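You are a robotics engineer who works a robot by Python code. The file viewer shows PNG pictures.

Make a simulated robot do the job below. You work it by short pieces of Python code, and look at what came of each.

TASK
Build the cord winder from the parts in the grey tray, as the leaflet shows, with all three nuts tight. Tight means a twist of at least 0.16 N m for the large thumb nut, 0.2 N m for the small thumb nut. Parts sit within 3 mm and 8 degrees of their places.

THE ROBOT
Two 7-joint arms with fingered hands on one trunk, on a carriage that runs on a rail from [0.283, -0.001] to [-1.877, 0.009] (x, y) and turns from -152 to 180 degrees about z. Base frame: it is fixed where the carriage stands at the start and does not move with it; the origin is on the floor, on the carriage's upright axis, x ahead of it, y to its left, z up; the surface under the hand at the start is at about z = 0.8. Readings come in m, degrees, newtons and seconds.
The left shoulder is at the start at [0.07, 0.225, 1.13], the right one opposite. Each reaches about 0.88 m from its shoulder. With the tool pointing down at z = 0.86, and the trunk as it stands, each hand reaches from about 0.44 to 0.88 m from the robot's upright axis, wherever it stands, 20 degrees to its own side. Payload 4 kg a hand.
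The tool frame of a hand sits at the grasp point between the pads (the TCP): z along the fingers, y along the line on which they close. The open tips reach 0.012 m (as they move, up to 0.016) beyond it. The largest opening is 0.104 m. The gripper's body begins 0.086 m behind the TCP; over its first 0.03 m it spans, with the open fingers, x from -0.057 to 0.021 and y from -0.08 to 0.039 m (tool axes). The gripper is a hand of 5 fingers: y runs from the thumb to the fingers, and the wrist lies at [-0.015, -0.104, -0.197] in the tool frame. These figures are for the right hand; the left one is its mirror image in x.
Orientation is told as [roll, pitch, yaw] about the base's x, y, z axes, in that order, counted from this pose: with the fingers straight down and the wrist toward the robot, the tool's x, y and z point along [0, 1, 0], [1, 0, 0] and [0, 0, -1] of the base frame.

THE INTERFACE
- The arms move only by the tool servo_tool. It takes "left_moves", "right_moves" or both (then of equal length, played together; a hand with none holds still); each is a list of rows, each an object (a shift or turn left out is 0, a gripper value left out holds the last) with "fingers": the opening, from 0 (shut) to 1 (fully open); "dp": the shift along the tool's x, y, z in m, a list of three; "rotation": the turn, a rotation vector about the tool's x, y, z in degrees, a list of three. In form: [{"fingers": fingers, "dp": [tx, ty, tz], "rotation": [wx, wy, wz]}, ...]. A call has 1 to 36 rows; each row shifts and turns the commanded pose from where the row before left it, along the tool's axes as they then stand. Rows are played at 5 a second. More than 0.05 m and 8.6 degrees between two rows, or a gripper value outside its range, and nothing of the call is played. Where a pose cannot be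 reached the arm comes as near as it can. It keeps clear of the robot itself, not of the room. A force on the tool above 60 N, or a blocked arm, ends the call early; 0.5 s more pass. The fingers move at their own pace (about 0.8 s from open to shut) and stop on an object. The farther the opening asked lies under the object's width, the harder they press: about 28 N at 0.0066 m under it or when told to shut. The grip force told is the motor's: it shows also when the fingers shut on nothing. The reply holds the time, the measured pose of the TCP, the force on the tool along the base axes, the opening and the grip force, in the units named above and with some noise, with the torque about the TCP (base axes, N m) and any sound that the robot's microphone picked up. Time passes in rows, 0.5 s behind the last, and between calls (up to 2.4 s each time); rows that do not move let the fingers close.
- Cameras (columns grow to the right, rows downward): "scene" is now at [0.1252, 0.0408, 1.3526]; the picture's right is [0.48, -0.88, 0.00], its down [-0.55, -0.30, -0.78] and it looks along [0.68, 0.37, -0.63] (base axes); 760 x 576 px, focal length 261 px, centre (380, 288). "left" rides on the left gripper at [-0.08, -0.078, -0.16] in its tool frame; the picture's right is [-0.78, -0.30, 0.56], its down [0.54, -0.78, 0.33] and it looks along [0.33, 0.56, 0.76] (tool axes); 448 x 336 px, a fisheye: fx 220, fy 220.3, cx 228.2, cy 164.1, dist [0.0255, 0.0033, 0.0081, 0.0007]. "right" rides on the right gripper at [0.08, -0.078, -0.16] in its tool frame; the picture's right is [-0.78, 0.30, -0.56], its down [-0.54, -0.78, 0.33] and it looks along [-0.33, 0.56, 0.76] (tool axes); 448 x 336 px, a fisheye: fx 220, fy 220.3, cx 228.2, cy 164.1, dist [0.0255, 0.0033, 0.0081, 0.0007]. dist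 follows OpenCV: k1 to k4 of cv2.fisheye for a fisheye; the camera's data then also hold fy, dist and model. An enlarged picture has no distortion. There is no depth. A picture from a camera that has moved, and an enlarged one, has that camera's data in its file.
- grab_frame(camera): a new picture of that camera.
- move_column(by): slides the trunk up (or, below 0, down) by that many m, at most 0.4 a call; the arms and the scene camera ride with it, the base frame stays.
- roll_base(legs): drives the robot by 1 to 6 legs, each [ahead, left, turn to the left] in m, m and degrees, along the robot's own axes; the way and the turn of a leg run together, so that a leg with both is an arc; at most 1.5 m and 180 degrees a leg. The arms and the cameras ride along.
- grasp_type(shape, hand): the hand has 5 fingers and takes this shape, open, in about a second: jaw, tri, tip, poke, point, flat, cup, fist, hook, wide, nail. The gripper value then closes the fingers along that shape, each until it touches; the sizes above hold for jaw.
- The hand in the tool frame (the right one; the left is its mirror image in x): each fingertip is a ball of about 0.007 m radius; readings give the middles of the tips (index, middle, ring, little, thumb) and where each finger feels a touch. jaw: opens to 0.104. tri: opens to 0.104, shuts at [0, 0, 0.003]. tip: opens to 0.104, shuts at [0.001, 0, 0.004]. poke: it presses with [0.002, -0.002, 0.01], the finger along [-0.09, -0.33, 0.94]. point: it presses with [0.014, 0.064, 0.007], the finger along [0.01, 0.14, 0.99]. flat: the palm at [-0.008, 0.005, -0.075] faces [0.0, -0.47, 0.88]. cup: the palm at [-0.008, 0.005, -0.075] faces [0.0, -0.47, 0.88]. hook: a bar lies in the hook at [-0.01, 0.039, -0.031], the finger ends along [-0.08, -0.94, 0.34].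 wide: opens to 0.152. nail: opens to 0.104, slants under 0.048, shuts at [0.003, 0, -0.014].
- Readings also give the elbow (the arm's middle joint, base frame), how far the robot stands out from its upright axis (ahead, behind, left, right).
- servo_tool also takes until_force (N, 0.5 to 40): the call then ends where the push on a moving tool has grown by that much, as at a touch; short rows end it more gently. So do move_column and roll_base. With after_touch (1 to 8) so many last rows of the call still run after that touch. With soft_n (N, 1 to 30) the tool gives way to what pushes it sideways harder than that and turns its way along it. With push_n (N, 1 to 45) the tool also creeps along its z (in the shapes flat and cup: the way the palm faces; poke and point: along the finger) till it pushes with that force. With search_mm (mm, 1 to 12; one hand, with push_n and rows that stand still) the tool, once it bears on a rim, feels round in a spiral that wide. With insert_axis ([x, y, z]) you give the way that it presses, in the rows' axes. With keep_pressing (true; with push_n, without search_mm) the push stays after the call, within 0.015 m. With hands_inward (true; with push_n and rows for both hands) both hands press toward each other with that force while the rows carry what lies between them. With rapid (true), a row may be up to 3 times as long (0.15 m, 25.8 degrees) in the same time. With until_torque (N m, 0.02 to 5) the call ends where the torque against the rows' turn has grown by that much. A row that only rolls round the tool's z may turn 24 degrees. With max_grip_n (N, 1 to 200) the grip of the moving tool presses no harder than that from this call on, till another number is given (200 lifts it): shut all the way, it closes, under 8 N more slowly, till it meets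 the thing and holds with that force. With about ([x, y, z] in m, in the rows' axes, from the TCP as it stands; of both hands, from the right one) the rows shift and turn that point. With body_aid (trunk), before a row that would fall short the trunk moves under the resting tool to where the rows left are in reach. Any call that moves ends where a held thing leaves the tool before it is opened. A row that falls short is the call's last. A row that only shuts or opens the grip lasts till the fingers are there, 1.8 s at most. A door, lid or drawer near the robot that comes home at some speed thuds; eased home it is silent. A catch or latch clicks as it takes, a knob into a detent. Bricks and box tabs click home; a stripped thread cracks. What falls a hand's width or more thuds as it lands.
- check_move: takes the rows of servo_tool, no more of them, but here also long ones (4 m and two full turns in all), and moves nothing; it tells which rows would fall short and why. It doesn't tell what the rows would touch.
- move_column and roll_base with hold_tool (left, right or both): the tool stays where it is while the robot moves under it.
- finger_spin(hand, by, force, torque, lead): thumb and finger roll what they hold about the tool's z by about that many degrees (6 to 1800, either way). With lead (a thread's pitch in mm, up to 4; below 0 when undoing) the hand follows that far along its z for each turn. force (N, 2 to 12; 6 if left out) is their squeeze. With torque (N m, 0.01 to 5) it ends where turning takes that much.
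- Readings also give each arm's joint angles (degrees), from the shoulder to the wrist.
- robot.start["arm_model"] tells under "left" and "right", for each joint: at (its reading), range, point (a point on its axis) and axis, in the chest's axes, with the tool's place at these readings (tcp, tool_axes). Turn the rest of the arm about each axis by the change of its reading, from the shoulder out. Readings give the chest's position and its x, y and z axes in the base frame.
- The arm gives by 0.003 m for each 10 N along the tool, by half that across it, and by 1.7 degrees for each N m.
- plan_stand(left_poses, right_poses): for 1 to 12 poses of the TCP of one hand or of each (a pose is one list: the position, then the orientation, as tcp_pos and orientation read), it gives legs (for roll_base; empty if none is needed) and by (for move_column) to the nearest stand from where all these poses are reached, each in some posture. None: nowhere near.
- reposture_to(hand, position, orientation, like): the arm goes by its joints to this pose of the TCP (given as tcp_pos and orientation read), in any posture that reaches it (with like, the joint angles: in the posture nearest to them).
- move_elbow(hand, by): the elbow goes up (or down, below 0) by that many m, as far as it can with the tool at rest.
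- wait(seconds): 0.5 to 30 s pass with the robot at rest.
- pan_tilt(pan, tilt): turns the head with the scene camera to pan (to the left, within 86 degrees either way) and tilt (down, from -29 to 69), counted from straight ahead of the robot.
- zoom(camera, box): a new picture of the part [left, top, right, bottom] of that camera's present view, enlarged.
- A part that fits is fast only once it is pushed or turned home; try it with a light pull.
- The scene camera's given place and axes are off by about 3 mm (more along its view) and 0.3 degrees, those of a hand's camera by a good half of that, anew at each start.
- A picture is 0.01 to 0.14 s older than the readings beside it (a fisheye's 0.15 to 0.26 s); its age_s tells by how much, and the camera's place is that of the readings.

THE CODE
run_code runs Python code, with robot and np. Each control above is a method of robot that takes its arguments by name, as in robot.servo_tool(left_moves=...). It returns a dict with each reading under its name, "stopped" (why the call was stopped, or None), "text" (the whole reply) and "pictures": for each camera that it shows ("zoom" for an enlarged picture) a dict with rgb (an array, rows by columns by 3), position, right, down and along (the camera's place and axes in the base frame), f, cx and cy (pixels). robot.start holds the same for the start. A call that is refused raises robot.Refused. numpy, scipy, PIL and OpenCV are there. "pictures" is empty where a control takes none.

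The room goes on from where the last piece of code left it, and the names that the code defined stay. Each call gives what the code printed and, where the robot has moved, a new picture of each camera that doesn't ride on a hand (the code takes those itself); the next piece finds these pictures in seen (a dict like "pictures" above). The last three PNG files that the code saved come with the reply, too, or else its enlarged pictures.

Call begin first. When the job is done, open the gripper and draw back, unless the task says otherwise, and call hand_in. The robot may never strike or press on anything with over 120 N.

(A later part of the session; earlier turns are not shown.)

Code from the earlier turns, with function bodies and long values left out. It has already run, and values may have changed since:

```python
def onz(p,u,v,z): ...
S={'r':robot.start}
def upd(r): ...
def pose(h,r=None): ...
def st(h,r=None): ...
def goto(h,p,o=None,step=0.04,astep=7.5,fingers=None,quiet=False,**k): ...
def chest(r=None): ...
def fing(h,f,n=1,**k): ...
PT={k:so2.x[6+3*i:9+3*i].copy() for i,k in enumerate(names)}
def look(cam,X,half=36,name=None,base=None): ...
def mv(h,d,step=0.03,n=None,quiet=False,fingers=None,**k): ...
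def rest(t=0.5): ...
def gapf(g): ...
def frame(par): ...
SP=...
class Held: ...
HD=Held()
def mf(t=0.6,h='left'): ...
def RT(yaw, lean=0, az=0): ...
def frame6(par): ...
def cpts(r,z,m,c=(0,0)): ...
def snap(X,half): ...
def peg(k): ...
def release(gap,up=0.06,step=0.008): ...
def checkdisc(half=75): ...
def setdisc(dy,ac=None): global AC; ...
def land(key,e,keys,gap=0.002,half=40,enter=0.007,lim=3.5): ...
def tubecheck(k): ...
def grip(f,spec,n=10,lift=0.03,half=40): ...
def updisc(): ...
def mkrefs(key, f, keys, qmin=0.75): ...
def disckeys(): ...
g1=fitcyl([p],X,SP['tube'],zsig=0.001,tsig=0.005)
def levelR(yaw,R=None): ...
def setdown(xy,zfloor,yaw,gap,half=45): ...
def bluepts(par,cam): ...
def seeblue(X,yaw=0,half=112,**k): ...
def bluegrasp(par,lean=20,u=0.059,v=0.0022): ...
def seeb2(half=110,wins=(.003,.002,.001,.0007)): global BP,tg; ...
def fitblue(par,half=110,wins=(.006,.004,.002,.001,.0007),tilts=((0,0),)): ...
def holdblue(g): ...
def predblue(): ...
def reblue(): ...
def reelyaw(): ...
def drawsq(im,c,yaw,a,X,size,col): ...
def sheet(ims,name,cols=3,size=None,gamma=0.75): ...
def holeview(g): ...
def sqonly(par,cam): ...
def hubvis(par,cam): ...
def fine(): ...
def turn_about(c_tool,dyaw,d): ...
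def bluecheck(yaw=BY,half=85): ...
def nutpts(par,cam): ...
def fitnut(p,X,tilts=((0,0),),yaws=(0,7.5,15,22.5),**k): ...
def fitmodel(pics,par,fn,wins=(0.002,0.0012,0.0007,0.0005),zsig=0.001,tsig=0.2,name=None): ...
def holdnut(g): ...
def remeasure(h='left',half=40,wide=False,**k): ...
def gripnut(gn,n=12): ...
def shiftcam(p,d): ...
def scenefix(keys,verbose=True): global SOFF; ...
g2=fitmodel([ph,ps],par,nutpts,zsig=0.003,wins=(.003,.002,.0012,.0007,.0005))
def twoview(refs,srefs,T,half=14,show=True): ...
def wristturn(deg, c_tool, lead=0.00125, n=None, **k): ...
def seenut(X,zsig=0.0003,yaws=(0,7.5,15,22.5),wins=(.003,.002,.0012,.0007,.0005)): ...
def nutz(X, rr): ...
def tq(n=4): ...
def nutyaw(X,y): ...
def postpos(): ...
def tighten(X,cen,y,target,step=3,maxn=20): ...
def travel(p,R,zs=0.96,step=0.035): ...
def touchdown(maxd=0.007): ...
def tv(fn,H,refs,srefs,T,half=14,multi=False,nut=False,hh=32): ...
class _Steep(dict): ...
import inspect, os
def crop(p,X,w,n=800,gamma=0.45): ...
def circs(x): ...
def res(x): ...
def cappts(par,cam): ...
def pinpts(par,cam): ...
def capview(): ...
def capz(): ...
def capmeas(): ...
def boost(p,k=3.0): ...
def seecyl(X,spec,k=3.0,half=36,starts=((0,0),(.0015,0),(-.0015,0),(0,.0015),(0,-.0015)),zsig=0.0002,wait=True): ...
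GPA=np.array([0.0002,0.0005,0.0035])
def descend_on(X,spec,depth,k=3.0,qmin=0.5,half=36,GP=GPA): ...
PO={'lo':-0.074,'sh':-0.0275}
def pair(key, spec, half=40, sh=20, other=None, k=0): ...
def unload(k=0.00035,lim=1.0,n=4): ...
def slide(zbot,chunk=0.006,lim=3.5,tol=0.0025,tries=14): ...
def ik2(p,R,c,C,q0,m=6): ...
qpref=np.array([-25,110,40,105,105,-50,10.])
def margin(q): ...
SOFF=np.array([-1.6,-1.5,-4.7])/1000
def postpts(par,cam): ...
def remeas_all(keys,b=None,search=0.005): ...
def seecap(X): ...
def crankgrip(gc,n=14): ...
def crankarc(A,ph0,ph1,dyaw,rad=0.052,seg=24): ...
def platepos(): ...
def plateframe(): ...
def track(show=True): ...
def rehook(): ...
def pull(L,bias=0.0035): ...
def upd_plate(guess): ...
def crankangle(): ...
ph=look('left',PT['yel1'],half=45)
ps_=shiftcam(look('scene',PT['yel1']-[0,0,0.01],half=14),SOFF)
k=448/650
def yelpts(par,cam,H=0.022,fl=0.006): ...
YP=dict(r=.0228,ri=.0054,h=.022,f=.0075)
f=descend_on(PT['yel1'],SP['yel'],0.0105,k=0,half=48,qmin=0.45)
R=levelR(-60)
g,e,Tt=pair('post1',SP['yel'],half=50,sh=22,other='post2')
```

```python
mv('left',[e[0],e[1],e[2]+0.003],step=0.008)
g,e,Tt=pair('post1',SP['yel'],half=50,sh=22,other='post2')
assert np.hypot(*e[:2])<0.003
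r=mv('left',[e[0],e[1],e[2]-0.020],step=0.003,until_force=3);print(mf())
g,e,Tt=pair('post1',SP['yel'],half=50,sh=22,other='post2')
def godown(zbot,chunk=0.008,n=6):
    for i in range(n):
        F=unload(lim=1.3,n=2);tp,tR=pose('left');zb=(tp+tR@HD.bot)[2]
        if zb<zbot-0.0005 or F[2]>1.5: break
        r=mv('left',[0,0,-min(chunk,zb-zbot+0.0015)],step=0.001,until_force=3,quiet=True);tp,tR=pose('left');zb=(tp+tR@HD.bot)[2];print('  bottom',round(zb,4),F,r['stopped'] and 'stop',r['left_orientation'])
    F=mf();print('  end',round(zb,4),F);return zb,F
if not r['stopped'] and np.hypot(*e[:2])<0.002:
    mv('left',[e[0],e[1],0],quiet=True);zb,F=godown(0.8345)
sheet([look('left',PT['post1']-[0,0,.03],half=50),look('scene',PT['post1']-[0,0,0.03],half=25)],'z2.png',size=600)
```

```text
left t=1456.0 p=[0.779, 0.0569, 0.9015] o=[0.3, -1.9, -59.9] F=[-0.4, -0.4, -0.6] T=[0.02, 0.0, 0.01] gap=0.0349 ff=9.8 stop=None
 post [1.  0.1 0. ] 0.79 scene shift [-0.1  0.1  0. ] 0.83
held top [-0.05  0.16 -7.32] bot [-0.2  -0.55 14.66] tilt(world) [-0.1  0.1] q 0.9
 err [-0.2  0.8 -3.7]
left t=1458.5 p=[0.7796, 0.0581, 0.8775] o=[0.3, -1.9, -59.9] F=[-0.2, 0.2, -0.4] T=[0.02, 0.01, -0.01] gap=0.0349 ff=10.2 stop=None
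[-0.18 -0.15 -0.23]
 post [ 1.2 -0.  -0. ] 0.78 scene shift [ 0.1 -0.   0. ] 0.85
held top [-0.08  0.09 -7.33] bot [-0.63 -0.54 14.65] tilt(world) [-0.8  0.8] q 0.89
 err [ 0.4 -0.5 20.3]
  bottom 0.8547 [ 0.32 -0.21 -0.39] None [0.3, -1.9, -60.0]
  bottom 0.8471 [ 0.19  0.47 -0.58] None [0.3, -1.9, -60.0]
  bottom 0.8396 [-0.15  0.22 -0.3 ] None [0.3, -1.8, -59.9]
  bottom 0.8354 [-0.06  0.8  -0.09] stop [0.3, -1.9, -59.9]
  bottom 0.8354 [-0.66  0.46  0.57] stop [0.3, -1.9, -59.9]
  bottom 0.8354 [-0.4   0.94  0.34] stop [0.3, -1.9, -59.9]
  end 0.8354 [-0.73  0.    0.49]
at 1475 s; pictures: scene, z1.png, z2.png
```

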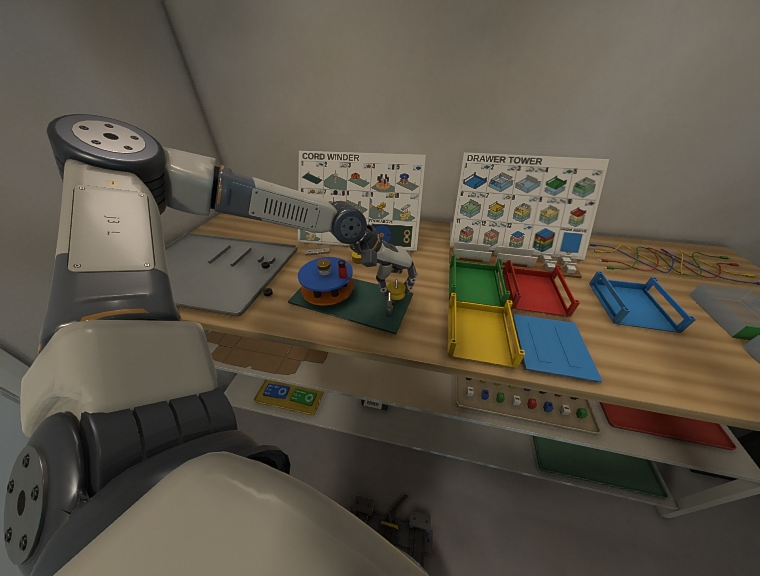

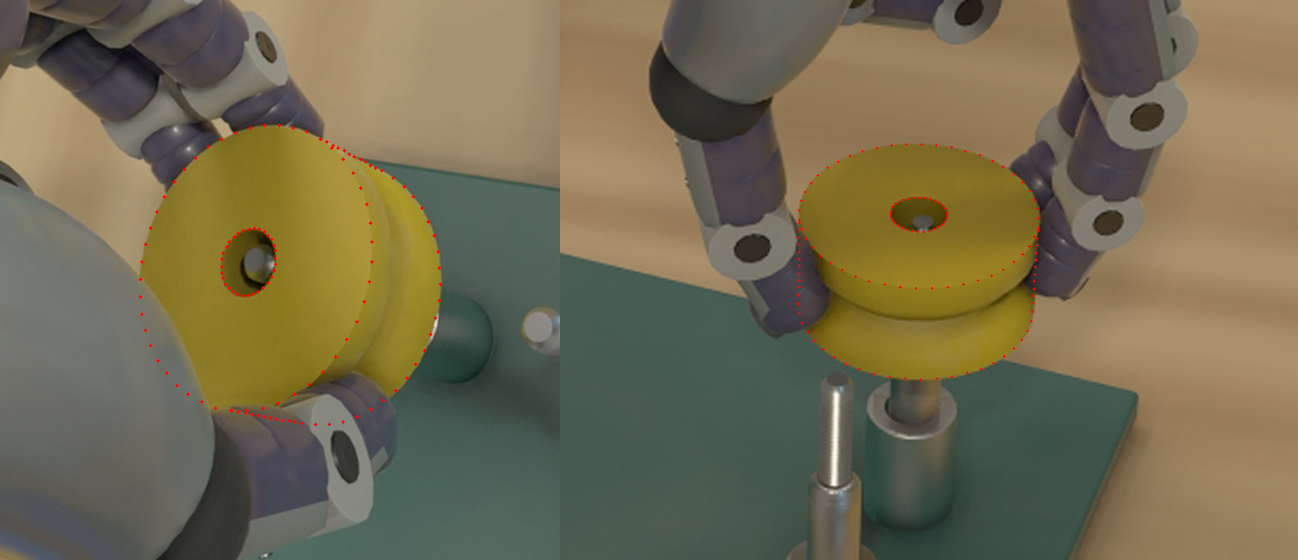

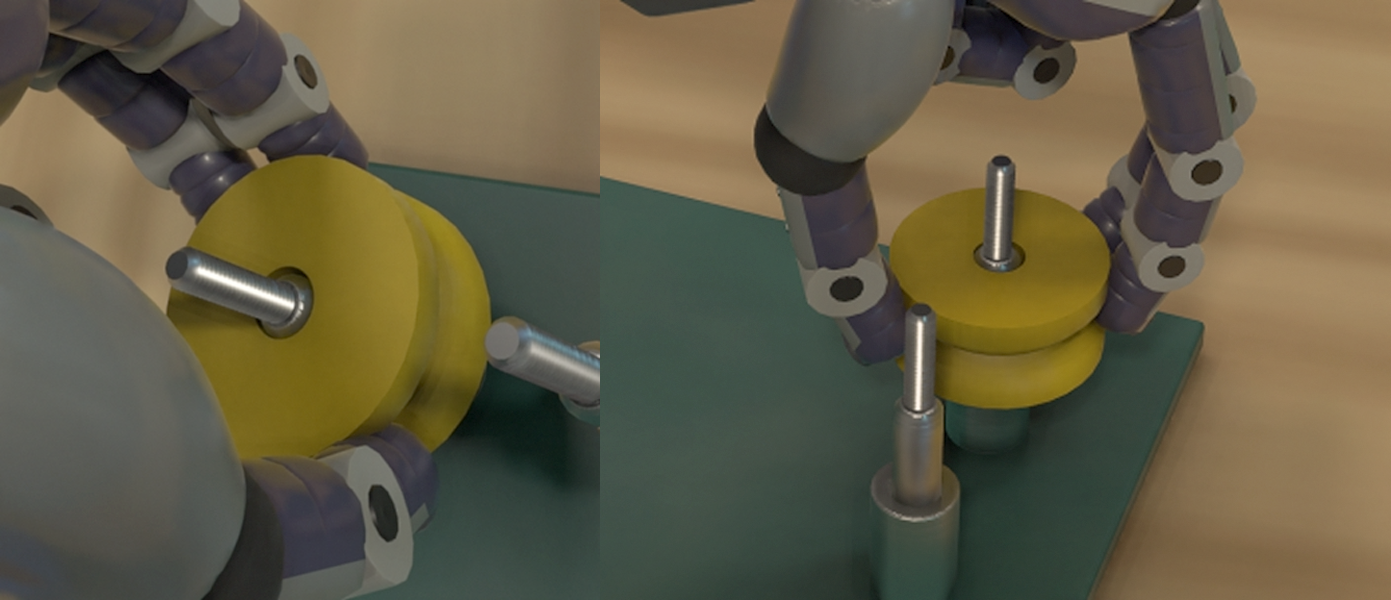

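```python
release(0.056,up=0.06)
c,C=chest()
for yw_,ln in ((-25,0),(-10,0),(0,0),(-10,4)):
    print(yw_,ln,[m for m in (25,15,8,3) if ik2(np.array([0.9597,0.2053,0.815]),RT(yw_,ln,yw_),c,C,qpref,m=m)[1]<1])
mv('left',[0,0,0.075],step=0.02,quiet=True)
r=upd(robot.roll_base(legs=[[0.0411,0.0183,0]]));print(r['stopped'],r['robot x, y, heading'],r['left_tcp_pos'],r['left_elbow'],r['chest position'])
c,C=chest();print([m for m in (25,15,8,3) if ik2(np.array([0.9597,0.2053,0.815]),RT(-15),c,C,qpref,m=m)[1]<1])
travel(PT['yel2']+[0,0,0.045]-RT(-15)@GPA,RT(-15),zs=0.985)
f=descend_on(PT['yel2'],SP['yel'],0.0105,k=0,half=48,qmin=0.55);print(st('left'),S['r']['left_joint angles'])
```

```text
opened 0.057 None
-25 0 [8, 3]
-10 0 [8, 3]
0 0 [8, 3]
-10 4 [8, 3]
None [0.2007, 0.0017, -24.1] [0.8254, 0.0572, 0.9827] [0.5686, 0.3976, 1.2084] [0.199, -0.0017, 1.0595]
[15, 8, 3]
 travel [0.9572, 0.2073, 0.8719] [0.1, 0.2, -15.1] [-39.3, 124.4, 13.4, 85.7, 104.7, -29.4, 25.5] elbow [0.5991, 0.3721, 1.1977]
 seen [0.9597 0.2055 0.8229] [  1.3  -1.2 -55.6] 1.0
 seen [ -0.1  -0.6 -24.5] 0.98
  err [ 1.3  1.  -0.2] 0.93
  err [-1.2  0.3  0.3] 0.91
  err [ 0.4  0.9 -0.7] 0.91
left t=1493.3 p=[0.9599, 0.2051, 0.8165] o=[0.1, 0.3, -15.1] F=[-0.8, -0.5, 0.5] T=[0.01, 0.02, 0.01] gap=0.0568 ff=0.1 stop=None [-47.0, 125.7, 12.7, 85.1, 100.6, -21.7, 31.0]
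at 1493 s; pictures: scene, z1.png
```

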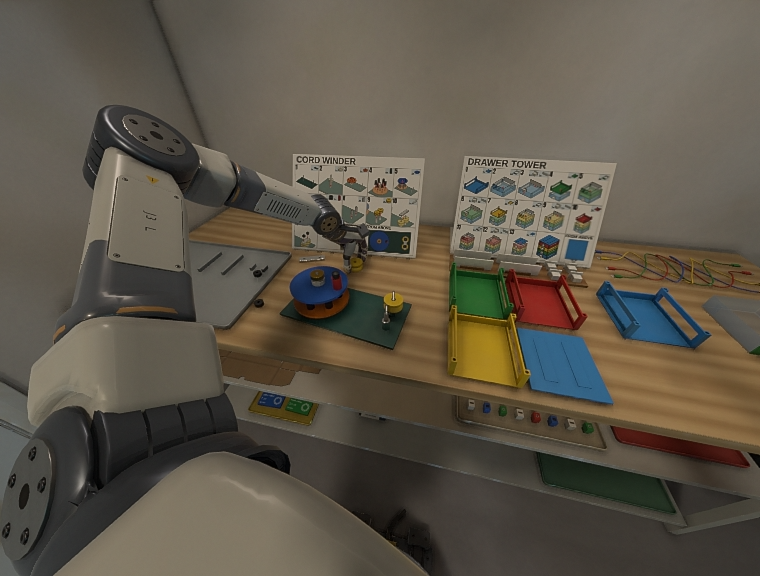

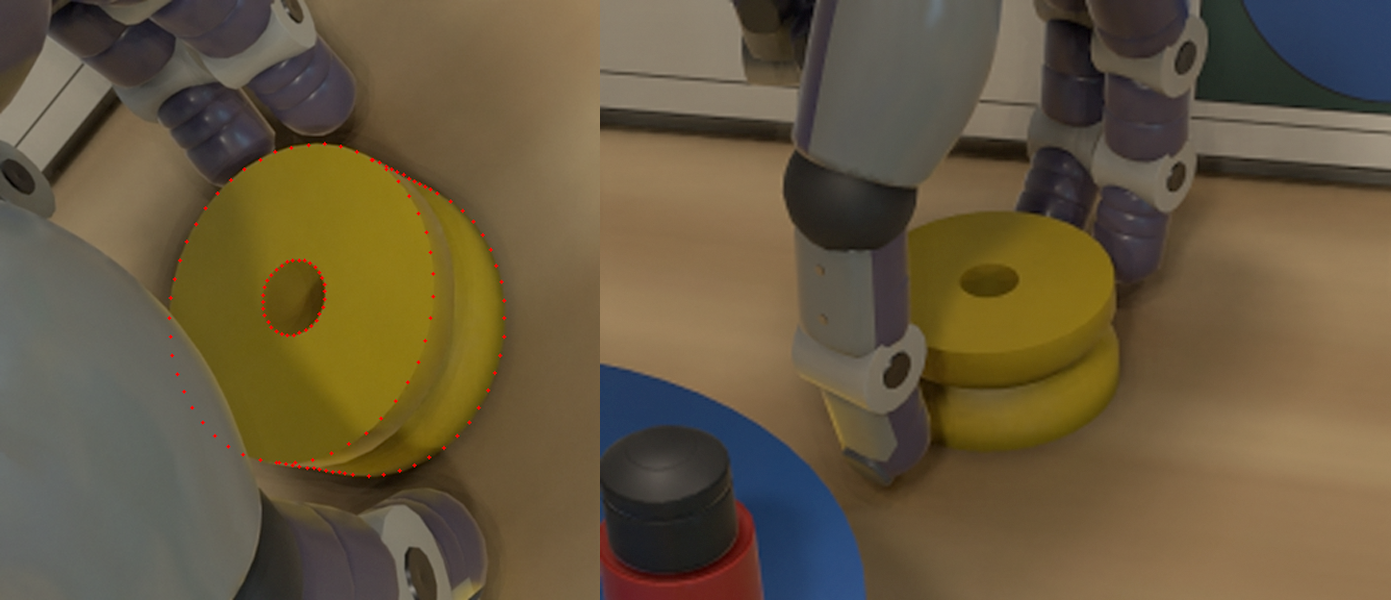

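```python
g=grip(f,SP['yel'],n=10,half=50)
mv('left',[0,0,0.14],step=0.02,quiet=True)
r=goto('left',[0.86,0.10,0.99],levelR(-55),step=0.025);print(r['left_elbow'])
r=upd(robot.roll_base(legs=[[-0.032,-0.0143,0]]));print(r['stopped'],r['robot x, y, heading'],r['left_tcp_pos'],r['left_elbow'],r['chest position'])
c,C=chest()
for y_ in (-75,-82,-90): print(y_,[m for m in (25,15,8,3) if ik2(np.r_[PT['post2'][:2],0.85],levelR(y_),c,C,qpref,m=m)[1]<1])
R=levelR(-80);travel(PT['post2']+[0,0,0.05]-R@HD.bot,R,zs=0.985)
PO.update(top=True,lo=-0.049);g,e,Tt=pair('post2',SP['yel'],half=50,sh=22)
```

```text
grip 0.0338 10.1 [[-0.0083, 0.0214, 0.0022], [0.0081, 0.0205, 0.0035], None, None, [0.0009, -0.023, 0.0]]
 lifted 0.0338 10.3 [[-0.0077, 0.0211, 0.0022], [0.0076, 0.021, 0.003], None, None, [0.0012, -0.0217, -0.0003]]
held top [ 0.89  0.17 -7.38] bot [ 0.5  -0.37 14.61] tilt(world) [-0.5  1.9] q 0.84
left t=1501.1 p=[0.8629, 0.0982, 0.9881] o=[1.3, -1.7, -54.8] F=[0.1, -0.2, 0.5] T=[0.01, 0.02, 0.0] gap=0.0341 ff=10.0 stop=None
[0.5647, 0.4058, 1.2006]
None [0.1621, 0.0004, -24.1] [0.8271, 0.0979, 0.9885] [0.5289, 0.4039, 1.1987] [0.1653, -0.0007, 1.0601]
-75 [25, 15, 8, 3]
-82 [25, 15, 8, 3]
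-90 [25, 15, 8, 3]
 travel [0.73, 0.067, 0.9482] [1.1, -1.1, -79.8] [-31.6, 111.2, 34.8, 110.5, 125.2, -50.6, -31.8] elbow [0.5273, 0.4278, 1.167]
 post [ 1.3  0.2 -0. ] 0.82 scene shift [0.2 0.2 0. ] 0.79
held top [ 1.09 -0.1  -6.81] bot [ 0.47 -0.46 15.18] tilt(world) [-0.2  0.4] q 0.89
 err [ -0.2  -1.6 -50.3]
at 1506 s; pictures: scene, z0.png, z1.png, z2.png
```

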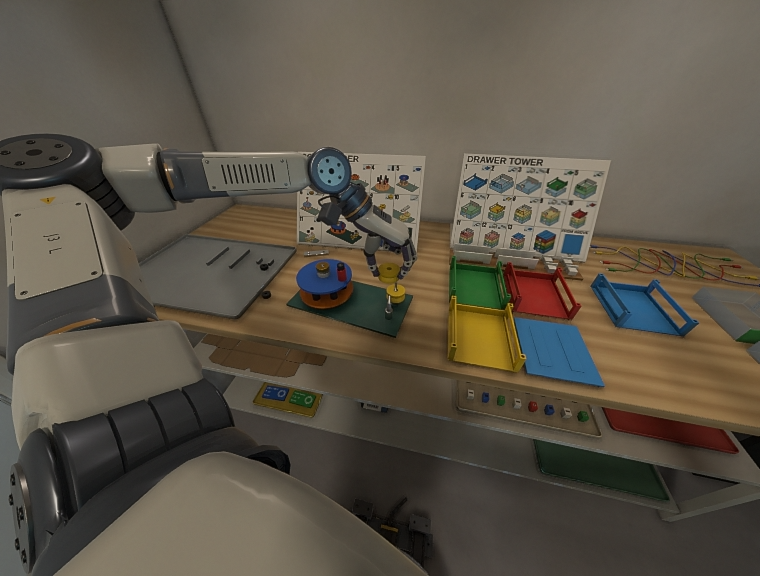

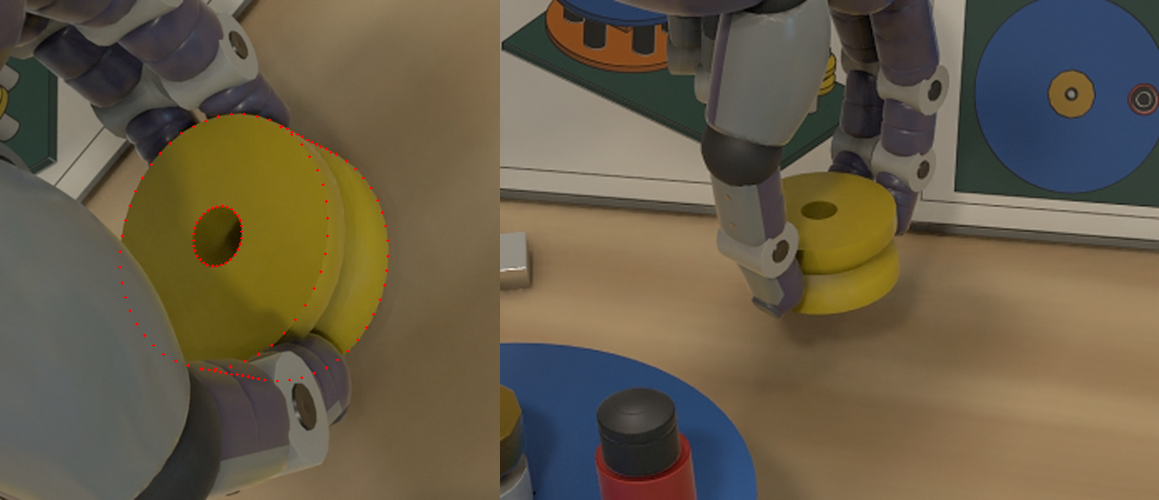

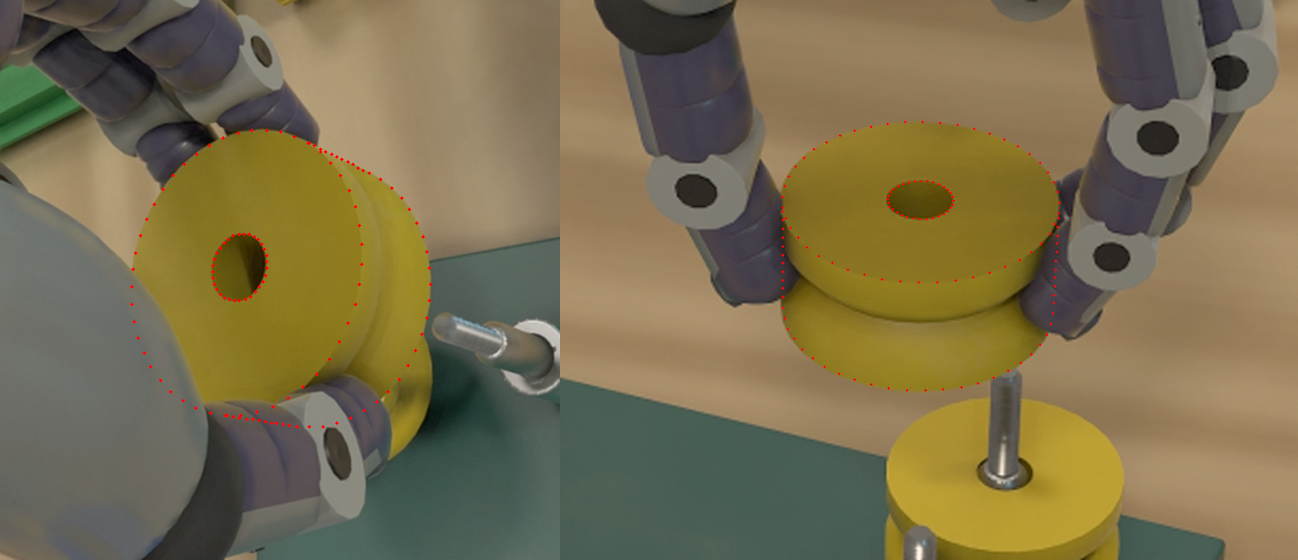

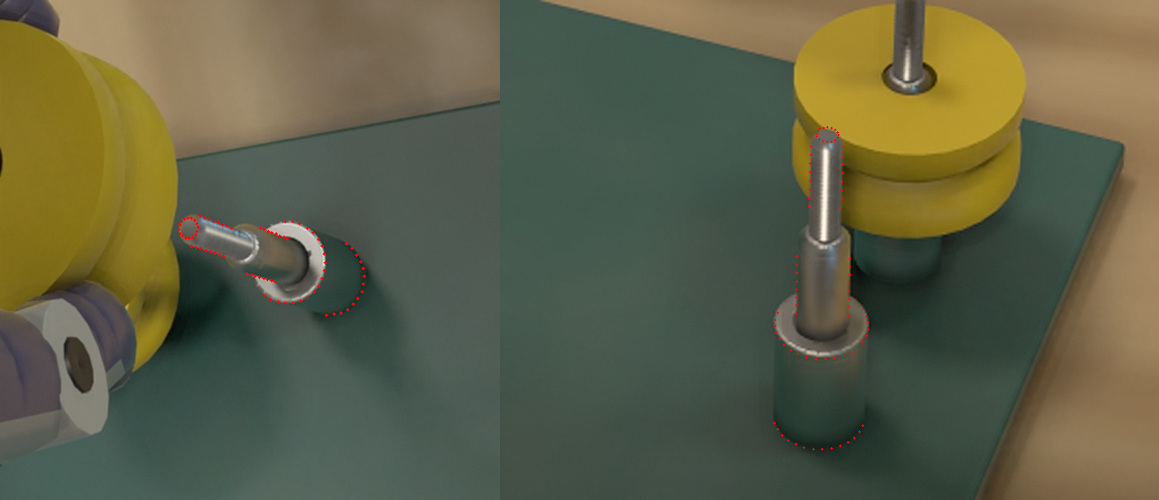

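```python
mv('left',[e[0],e[1],e[2]+0.003],step=0.008)
PO['top']=False
g,e,Tt=pair('post2',SP['yel'],half=50,sh=22)
assert np.hypot(*e[:2])<0.003
r=mv('left',[e[0],e[1],e[2]-0.020],step=0.003,until_force=3);print(mf())
g,e,Tt=pair('post2',SP['yel'],half=50,sh=22)
if not r['stopped'] and np.hypot(*e[:2])<0.002:
    mv('left',[e[0],e[1],0],quiet=True);zb,F=godown(0.835,n=5)
sheet([look('left',PT['post2']-[0,0,.03],half=50),look('scene',PT['post2']-[0,0,0.03],half=25)],'z2.png',size=600)
```

```text
left t=1507.6 p=[0.7319, 0.0643, 0.9009] o=[1.3, -1.1, -79.9] F=[-0.1, -0.2, 0.5] T=[-0.02, 0.04, 0.01] gap=0.0335 ff=9.5 stop=None
 post [ 0.9 -0.8 -0. ] 0.82 scene shift [-0.7 -0.8 -0. ] 0.92
held top [ 1.03 -0.15 -7.22] bot [ 0.41 -0.52 14.77] tilt(world) [-0.1  0.3] q 0.87
 err [-0.6 -0.2 -2.5]
left t=1510.2 p=[0.7297, 0.064, 0.8763] o=[1.3, -1.1, -79.9] F=[0.2, -0.3, -0.3] T=[0.04, 0.01, -0.04] gap=0.0334 ff=10.1 stop=None
[ 0.22  0.24 -0.5 ]
 post [ 1.  -0.7 -0. ] 0.48 scene shift [-0.6 -0.8 -0. ] 0.76
held top [ 1.22  0.48 -6.61] bot [ 0.71  0.03 15.38] tilt(world) [0.1 0.1] q 0.85
 err [-0.4  0.7 21.4]
  bottom 0.8546 [-0.23  0.14 -0.19] None [1.2, -1.0, -79.9]
  bottom 0.848 [ 0.11 -0.32  0.13] None [1.2, -1.0, -79.8]
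  bottom 0.841 [0.07 0.15 0.21] None [1.3, -1.0, -80.0]
  bottom 0.8344 [-0.62  0.5  -0.05] stop [1.3, -1.1, -79.9]
  end 0.8344 [ 0.12 -0.09  0.8 ]
at 1523 s; pictures: scene, z1.png, z2.png
```

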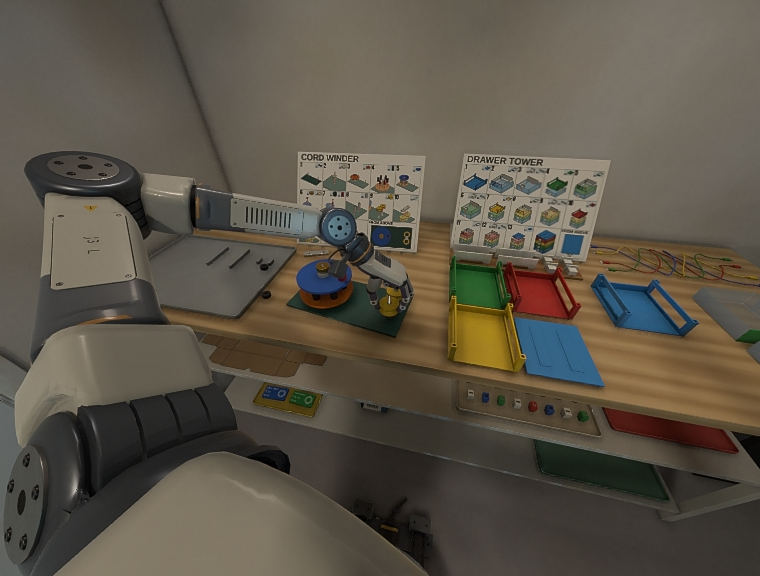

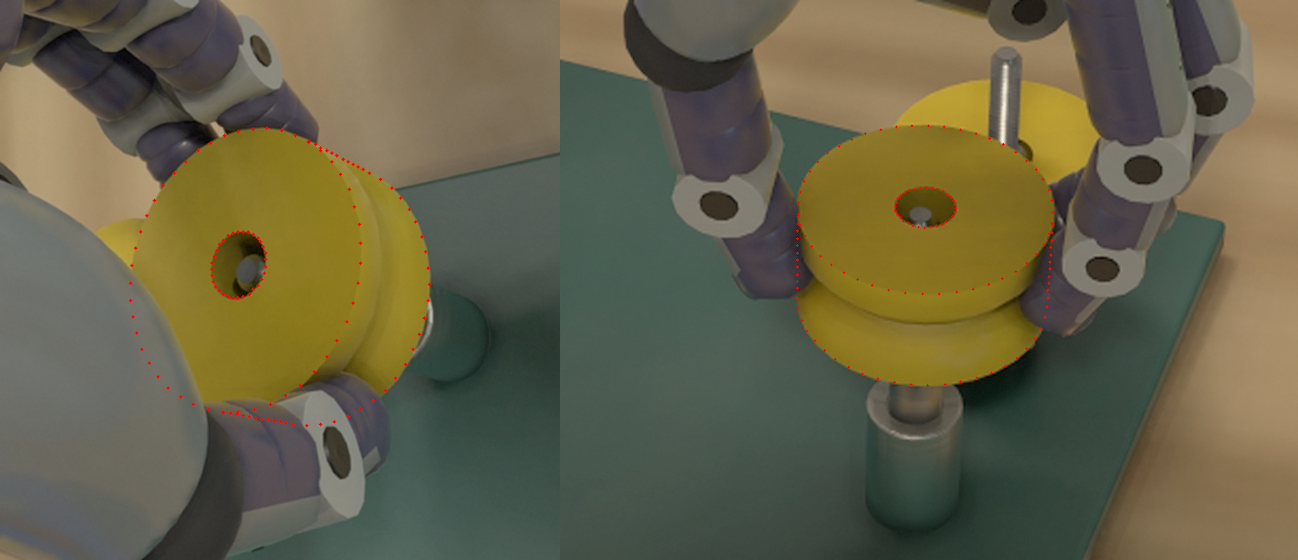

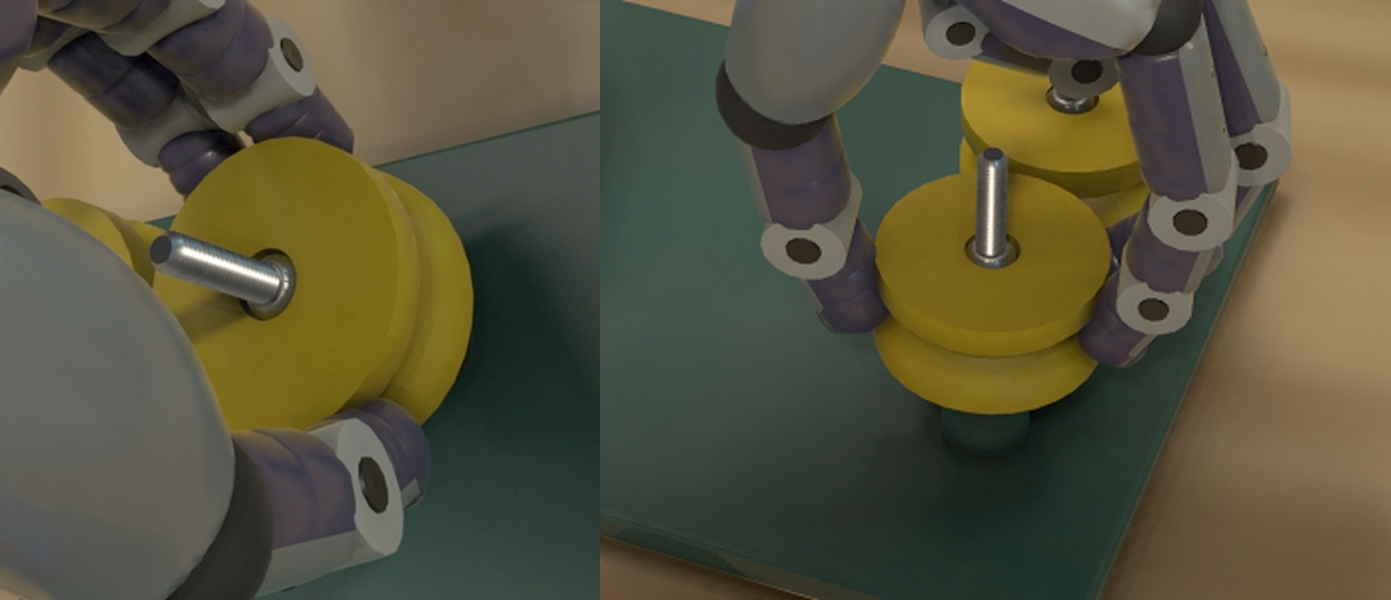

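```python
release(0.054,up=0.06)
mv('left',[0,0,0.075],step=0.02,quiet=True)
r=goto('left',[0.76,0.07,0.96],RT(-30),step=0.025);rest();remeas_all(['post1','post2','axle'],search=0.003);a_,n_,yw=plateframe();print(yw,np.linalg.norm(PT['post1']-PT['post2']))
c,C=chest();BC=np.array([0.9725,0.3536,0.809]);PM=(PT['post1']+PT['post2'])/2
print('pick',[m for m in (25,15,8,3) if ik2(BC+[0,0,.004],RT(22),c,C,qpref,m=m)[1]<1],'place',[m for m in (25,15,8,3) if ik2(np.r_[PM[:2],0.87],RT(-99),c,C,qpref,m=m)[1]<1])
fing('left',gapf(0.033))
mv('left',[0,0,0.035],step=0.02,quiet=True)
r=goto('left',[0.87,0.22,0.995],RT(0),step=0.025);print(r['left_elbow'])
r=goto('left',[0.95,0.345,0.95],RT(22),step=0.025);print(r['left_elbow'],r['left_joint angles'])
r=goto('left',BC+[0,0,0.06],RT(22),step=0.015);print(r['left_elbow'],r['left_joint angles']);rest()
ph=look('left',BC,half=55);scenefix(['axle','post2','post1']);ps_=shiftcam(look('scene',BC,half=16),SOFF);sheet([ph,ps_],'z1.png',size=700)
```

```text
opened 0.0542 None
left t=1531.3 p=[0.7594, 0.0697, 0.9574] o=[-0.4, -0.3, -30.1] F=[0.2, -0.4, 0.3] T=[0.01, 0.01, -0.02] gap=0.0541 ff=0.1 stop=None
  post1 [0.7778 0.0572 0.8834] [0.2 0.2 0. ] 0.65
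  post2 [0.7296 0.065  0.8834] [ 0.3 -0.   0. ] 1.0
  axle [0.783  0.2433 0.9044] [-0.3 -0.1  0. ] 0.62
-9.246472794316778 0.04869373363653049
pick [8, 3] place [15, 8, 3]
left t=1536.3 p=[0.8709, 0.2176, 0.9955] o=[0.3, -0.1, 0.3] F=[-1.0, 0.2, -0.7] T=[0.01, -0.02, 0.02] gap=0.0343 ff=0.0 stop=None
[0.4988, 0.4052, 1.2413]
left t=1538.2 p=[0.95, 0.3458, 0.9484] o=[-0.2, 0.3, 21.6] F=[0.4, -0.5, -0.3] T=[-0.02, -0.01, -0.03] gap=0.0343 ff=0.1 stop=None
[0.5428, 0.3897, 1.2113] [-31.4, 122.6, 10.2, 73.2, 96.5, -49.1, 50.4]
left t=1540.0 p=[0.9723, 0.3552, 0.8682] o=[0.4, -0.3, 22.0] F=[-0.1, -0.7, 0.5] T=[0.02, 0.0, 0.01] gap=0.0343 ff=0.1 stop=None
[0.5695, 0.3764, 1.1779] [-45.7, 122.8, 12.9, 68.4, 95.1, -39.7, 54.0]
    axle [-0.2  0.2] 0.74
    post2 [-3.7 -1.8] 0.49
    post1 [-4.1  0.6] 0.51
  scene offset [-1.8 -2.  -4.6] res [ 0. -0.  0.]
at 1540 s; pictures: scene, z1.png
```

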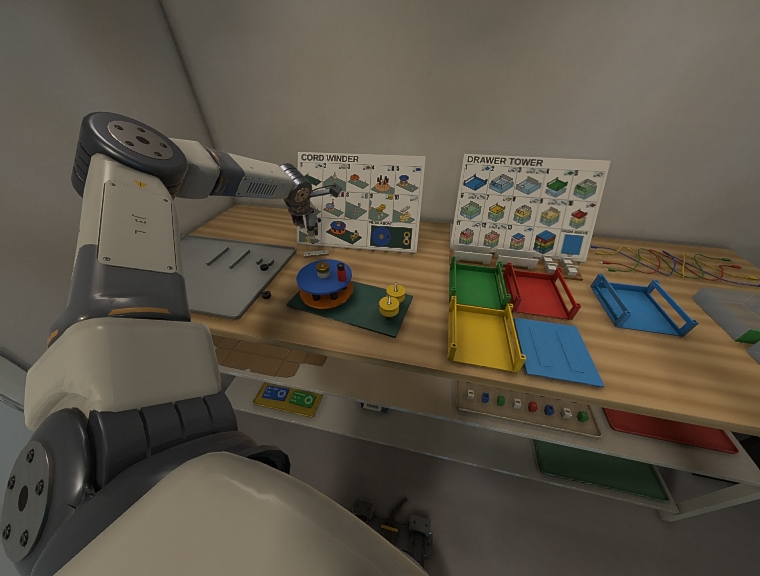

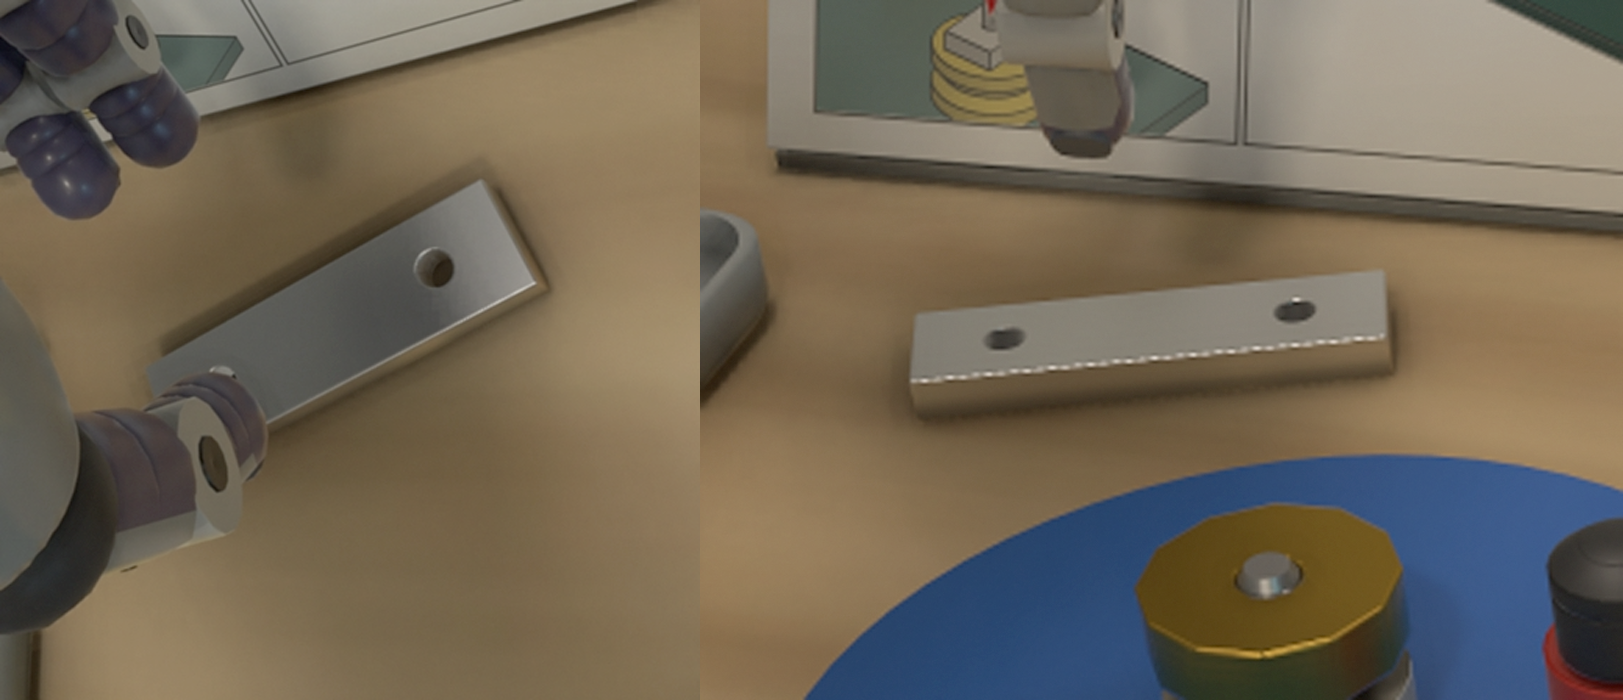

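```python
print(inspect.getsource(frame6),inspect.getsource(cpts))
BD=dict(L=.079,W=.022,T=.008,s=.0245,r=.0034)
def barpts(par,cam,D=None):
    D=D or BD;R=frame6(par[:6]);v=R.T@(cam-par[:3]);L=[];l,w,t=D['L']/2,D['W']/2,D['T']
    def seg(a,b,m):
        a,b=np.array(a,float),np.array(b,float);s_=np.linspace(.08,.92,m)[:,None];L.append((a+s_*(b-a),np.tile((b-a)/np.linalg.norm(b-a),(m,1))))
    for sg in (-1,1):
        seg((-l,sg*w,0),(l,sg*w,0),18);seg((sg*l,-w,0),(sg*l,w,0),8)
        th=np.linspace(0,2*np.pi,16,endpoint=False);L.append((np.c_[sg*D['s']+D['r']*np.cos(th),D['r']*np.sin(th),0*th],np.c_[-np.sin(th),np.cos(th),0*th]))
    if abs(v[1])>0.04: sg=np.sign(v[1]);seg((-l,sg*w,-t),(l,sg*w,-t),18)
    if abs(v[0])>0.07: sg=np.sign(v[0]);seg((sg*l,-w,-t),(sg*l,w,-t),8)
    return np.vstack([q[0] for q in L])@R.T+par[:3],np.vstack([q[1] for q in L])@R.T
def barfree(par,cam): return barpts(par,cam,dict(L=.079+par[6]/30,W=.022+par[7]/30,T=.008+par[8]/30,s=.0245+par[9]/30,r=.0034+par[10]/30))
par=np.r_[BC,0,0,np.radians(-67.6)]
g1=fitmodel([ph],par,barpts,tsig=.002,zsig=.0001,wins=(.003,.002,.001,.0006));g2=fitmodel([ps_],g1['par'],barpts,tsig=.002,zsig=.0001,wins=(.003,.002,.001,.0006))
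print(g1['par'],g1['q'],g2['par'],g2['q']);ps2=shiftcam(ps_,g1['C']-g2['C'])
g=fitmodel([ph,ps2],np.r_[g1['par'],np.zeros(5)],barfree,tsig=.002,zsig=.0001,wins=(.0015,.001,.0006,.0004));print(g['par'][:3],np.degrees(g['par'][5]),np.array([79,22,8,24.5,3.4])+g['par'][6:]/30*1000,g['q'])
sheet(g['ims'],'z1.png',size=700)
```

```text
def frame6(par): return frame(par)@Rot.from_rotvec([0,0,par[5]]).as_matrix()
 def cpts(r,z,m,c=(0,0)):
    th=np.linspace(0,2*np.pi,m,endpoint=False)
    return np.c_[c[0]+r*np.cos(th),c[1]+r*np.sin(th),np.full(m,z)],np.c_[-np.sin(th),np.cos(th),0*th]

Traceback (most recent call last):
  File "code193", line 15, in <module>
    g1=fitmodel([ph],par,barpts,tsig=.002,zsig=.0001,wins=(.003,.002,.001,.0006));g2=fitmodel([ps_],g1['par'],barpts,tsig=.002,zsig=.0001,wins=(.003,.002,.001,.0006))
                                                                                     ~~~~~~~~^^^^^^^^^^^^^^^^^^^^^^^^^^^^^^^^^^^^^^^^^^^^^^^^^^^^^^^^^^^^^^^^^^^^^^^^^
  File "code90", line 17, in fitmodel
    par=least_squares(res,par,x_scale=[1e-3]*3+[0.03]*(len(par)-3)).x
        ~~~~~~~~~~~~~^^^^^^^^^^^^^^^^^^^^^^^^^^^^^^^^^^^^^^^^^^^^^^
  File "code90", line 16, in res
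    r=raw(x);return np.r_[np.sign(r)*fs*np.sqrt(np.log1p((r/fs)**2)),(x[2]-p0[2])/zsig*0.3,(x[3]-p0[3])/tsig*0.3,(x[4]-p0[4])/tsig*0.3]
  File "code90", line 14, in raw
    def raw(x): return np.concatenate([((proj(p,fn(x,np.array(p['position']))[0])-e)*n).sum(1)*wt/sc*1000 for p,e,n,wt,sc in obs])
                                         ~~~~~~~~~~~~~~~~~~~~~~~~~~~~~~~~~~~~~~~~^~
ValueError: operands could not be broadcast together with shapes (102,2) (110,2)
at 1540 s; pictures: none, as the robot has not moved
```

```python
def barpts(par,cam,D=None):
    D=D or BD;R=frame6(par[:6]);v=R.T@(cam-par[:3]);L=[];l,w,t=D['L']/2,D['W']/2,D['T']
    def seg(a,b,m):
        a,b=np.array(a,float),np.array(b,float);s_=np.linspace(.08,.92,m)[:,None];L.append((a+s_*(b-a),np.tile((b-a)/np.linalg.norm(b-a),(m,1))))
    for sg in (-1,1):
        seg((-l,sg*w,0),(l,sg*w,0),18);seg((sg*l,-w,0),(sg*l,w,0),8)
        th=np.linspace(0,2*np.pi,16,endpoint=False);L.append((np.c_[sg*D['s']+D['r']*np.cos(th),D['r']*np.sin(th),0*th],np.c_[-np.sin(th),np.cos(th),0*th]))
    sg=np.sign(v[1]);zt=-t if abs(v[1])>0.03 else 0;seg((-l,sg*w,zt),(l,sg*w,zt),18)
    sg=np.sign(v[0]);zt=-t if abs(v[0])>0.25*np.linalg.norm(v) else 0;seg((sg*l,-w,zt),(sg*l,w,zt),8)
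    return np.vstack([q[0] for q in L])@R.T+par[:3],np.vstack([q[1] for q in L])@R.T
g1=fitmodel([ph],par,barpts,tsig=.002,zsig=.0001,wins=(.003,.002,.001,.0006));g2=fitmodel([ps_],g1['par'],barpts,tsig=.002,zsig=.0001,wins=(.003,.002,.001,.0006))
print(g1['par'],g1['q'],g2['par'],g2['q']);ps2=shiftcam(ps_,g1['C']-g2['C'])
g=fitmodel([ph,ps2],np.r_[g1['par'],np.zeros(5)],barfree,tsig=.002,zsig=.0001,wins=(.0015,.001,.0006,.0004));print(g['par'][:3],np.degrees(g['par'][5]),np.array([79,22,8,24.5,3.4])+g['par'][6:]/30*1000,g['q'])
sheet(g['ims'],'z1.png',size=700)
```

```text
[ 9.73111377e-01  3.54173860e-01  8.08988559e-01  1.80274293e-05
  2.71756578e-04 -1.19426958e+00] 0.7454545454545455 [ 9.71875747e-01  3.52497868e-01  8.09001745e-01  4.83420089e-04
 -1.29229170e-04 -1.18463722e+00] 0.8818181818181818
[0.97300887 0.35429051 0.80900155] -68.20627896789584 [79.51214508 21.92752327  7.95224714 24.6044681   3.38698035] 0.7909090909090909
at 1540 s; pictures: z1.png
```

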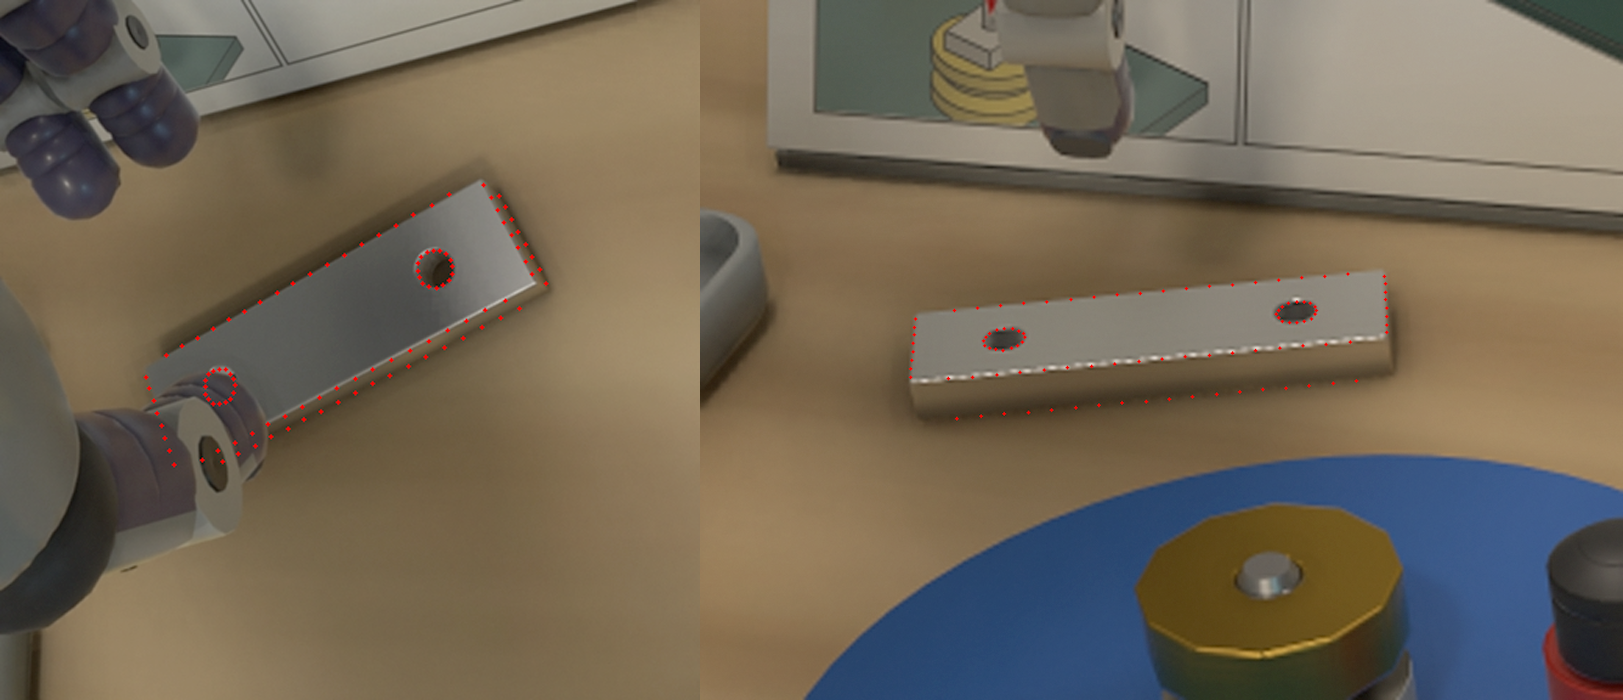

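```python
BD.update(L=.0795);BP_=g['par'][:6].copy()
mv('left',[-0.035,0,0.01],step=0.015,quiet=True)
r=upd(robot.roll_base(legs=[[0.032,0.0143,0]]));print(r['stopped'],r['robot x, y, heading'],r['left_tcp_pos'],r['left_elbow'])
def seebar(par,half=55):
    rest();p=look('left',par[:3],half=half);best=None
    for d in ((0,0),(.0015,0),(-.0015,0),(0,.0015),(0,-.0015)):
        q=par.copy();q[:2]+=d;g=fitmodel([p],q,barpts,tsig=.002,zsig=.0001,wins=(.002,.001,.0006))
        if best is None or g['q']>best['q']: best=g
    best['p']=p;tp,tR=p['tool'];best['e']=best['C']-(tp+tR@GPA);print('  bar',best['C'].round(4),np.degrees(best['par'][5]).round(1),round(best['q'],2),(best['e']*1000).round(1));return best
fing('left',gapf(0.031));Rb=RT(21.7)
goto('left',BP_[:3]+[0,0,0.025]-Rb@GPA,Rb,step=0.012)
g=seebar(BP_);e=g['e'];mv('left',[e[0],e[1],e[2]+0.011],step=0.005,quiet=True)
g=seebar(g['par']);e=g['e'];assert np.hypot(*e[:2])<0.003
r=mv('left',[e[0],e[1],e[2]+0.003],step=0.002,until_force=3)
g=seebar(g['par']);e=g['e']
if np.hypot(*e[:2])>0.0006: mv('left',[e[0],e[1],0],quiet=True)
r=mv('left',[0,0,-0.007],step=0.0007,until_force=2.5);print(mf(),S['r'].get('left_touch'),S['r']['left_fingertips'])
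g=seebar(g['par']);sheet(g['ims']+[look('scene',BC,half=16)],'z1.png',size=650)
```

```text
None [0.2008, 0.0018, -24.3] [0.9734, 0.3527, 0.8794] [0.579, 0.3951, 1.1948]
left t=1545.1 p=[0.974, 0.3535, 0.8362] o=[-0.1, -0.1, 21.6] F=[-0.8, -0.1, 0.4] T=[-0.01, 0.01, -0.03] gap=0.0324 ff=0.1 stop=None
  bar [0.9734 0.3539 0.809 ] -68.3 0.7 [ -1.   -0.2 -24.1]
  bar [0.9724 0.3536 0.809 ] -67.6 0.57 [  0.2   0.2 -11.4]
left t=1548.4 p=[0.9727, 0.3548, 0.8161] o=[-0.1, -0.1, 21.6] F=[-0.6, 0.1, -0.8] T=[0.01, 0.0, 0.02] gap=0.0324 ff=0.1 stop=None
  bar [0.9735 0.3546 0.809 ] -69.0 0.58 [ 0.6  0.2 -4.2]
left t=1551.8 p=[0.9732, 0.3548, 0.8125] o=[-0.1, -0.1, 21.6] F=[-0.5, 0.1, 0.4] T=[-0.04, -0.02, -0.03] gap=0.0332 ff=0.0 stop=stopped in row 9 (left hand): the force on the tool changed by as much as was asked; the commanded pose now lies on the row's line, as far along as the tool got
[ 0.07 -0.02  0.51] [None, None, None, None, [-0.0024, -0.0268, 0.012]] [[-0.0084, 0.0232, 0.0043], [0.0084, 0.0226, 0.0034], [0.0256, -0.0069, -0.0565], [0.0356, -0.0079, -0.0618], [0.0005, -0.0244, 0.0031]]
  bar [0.9737 0.3549 0.8089] -68.8 0.55 [0.4 0.3 0.4]
at 1553 s; pictures: scene, z1.png
```

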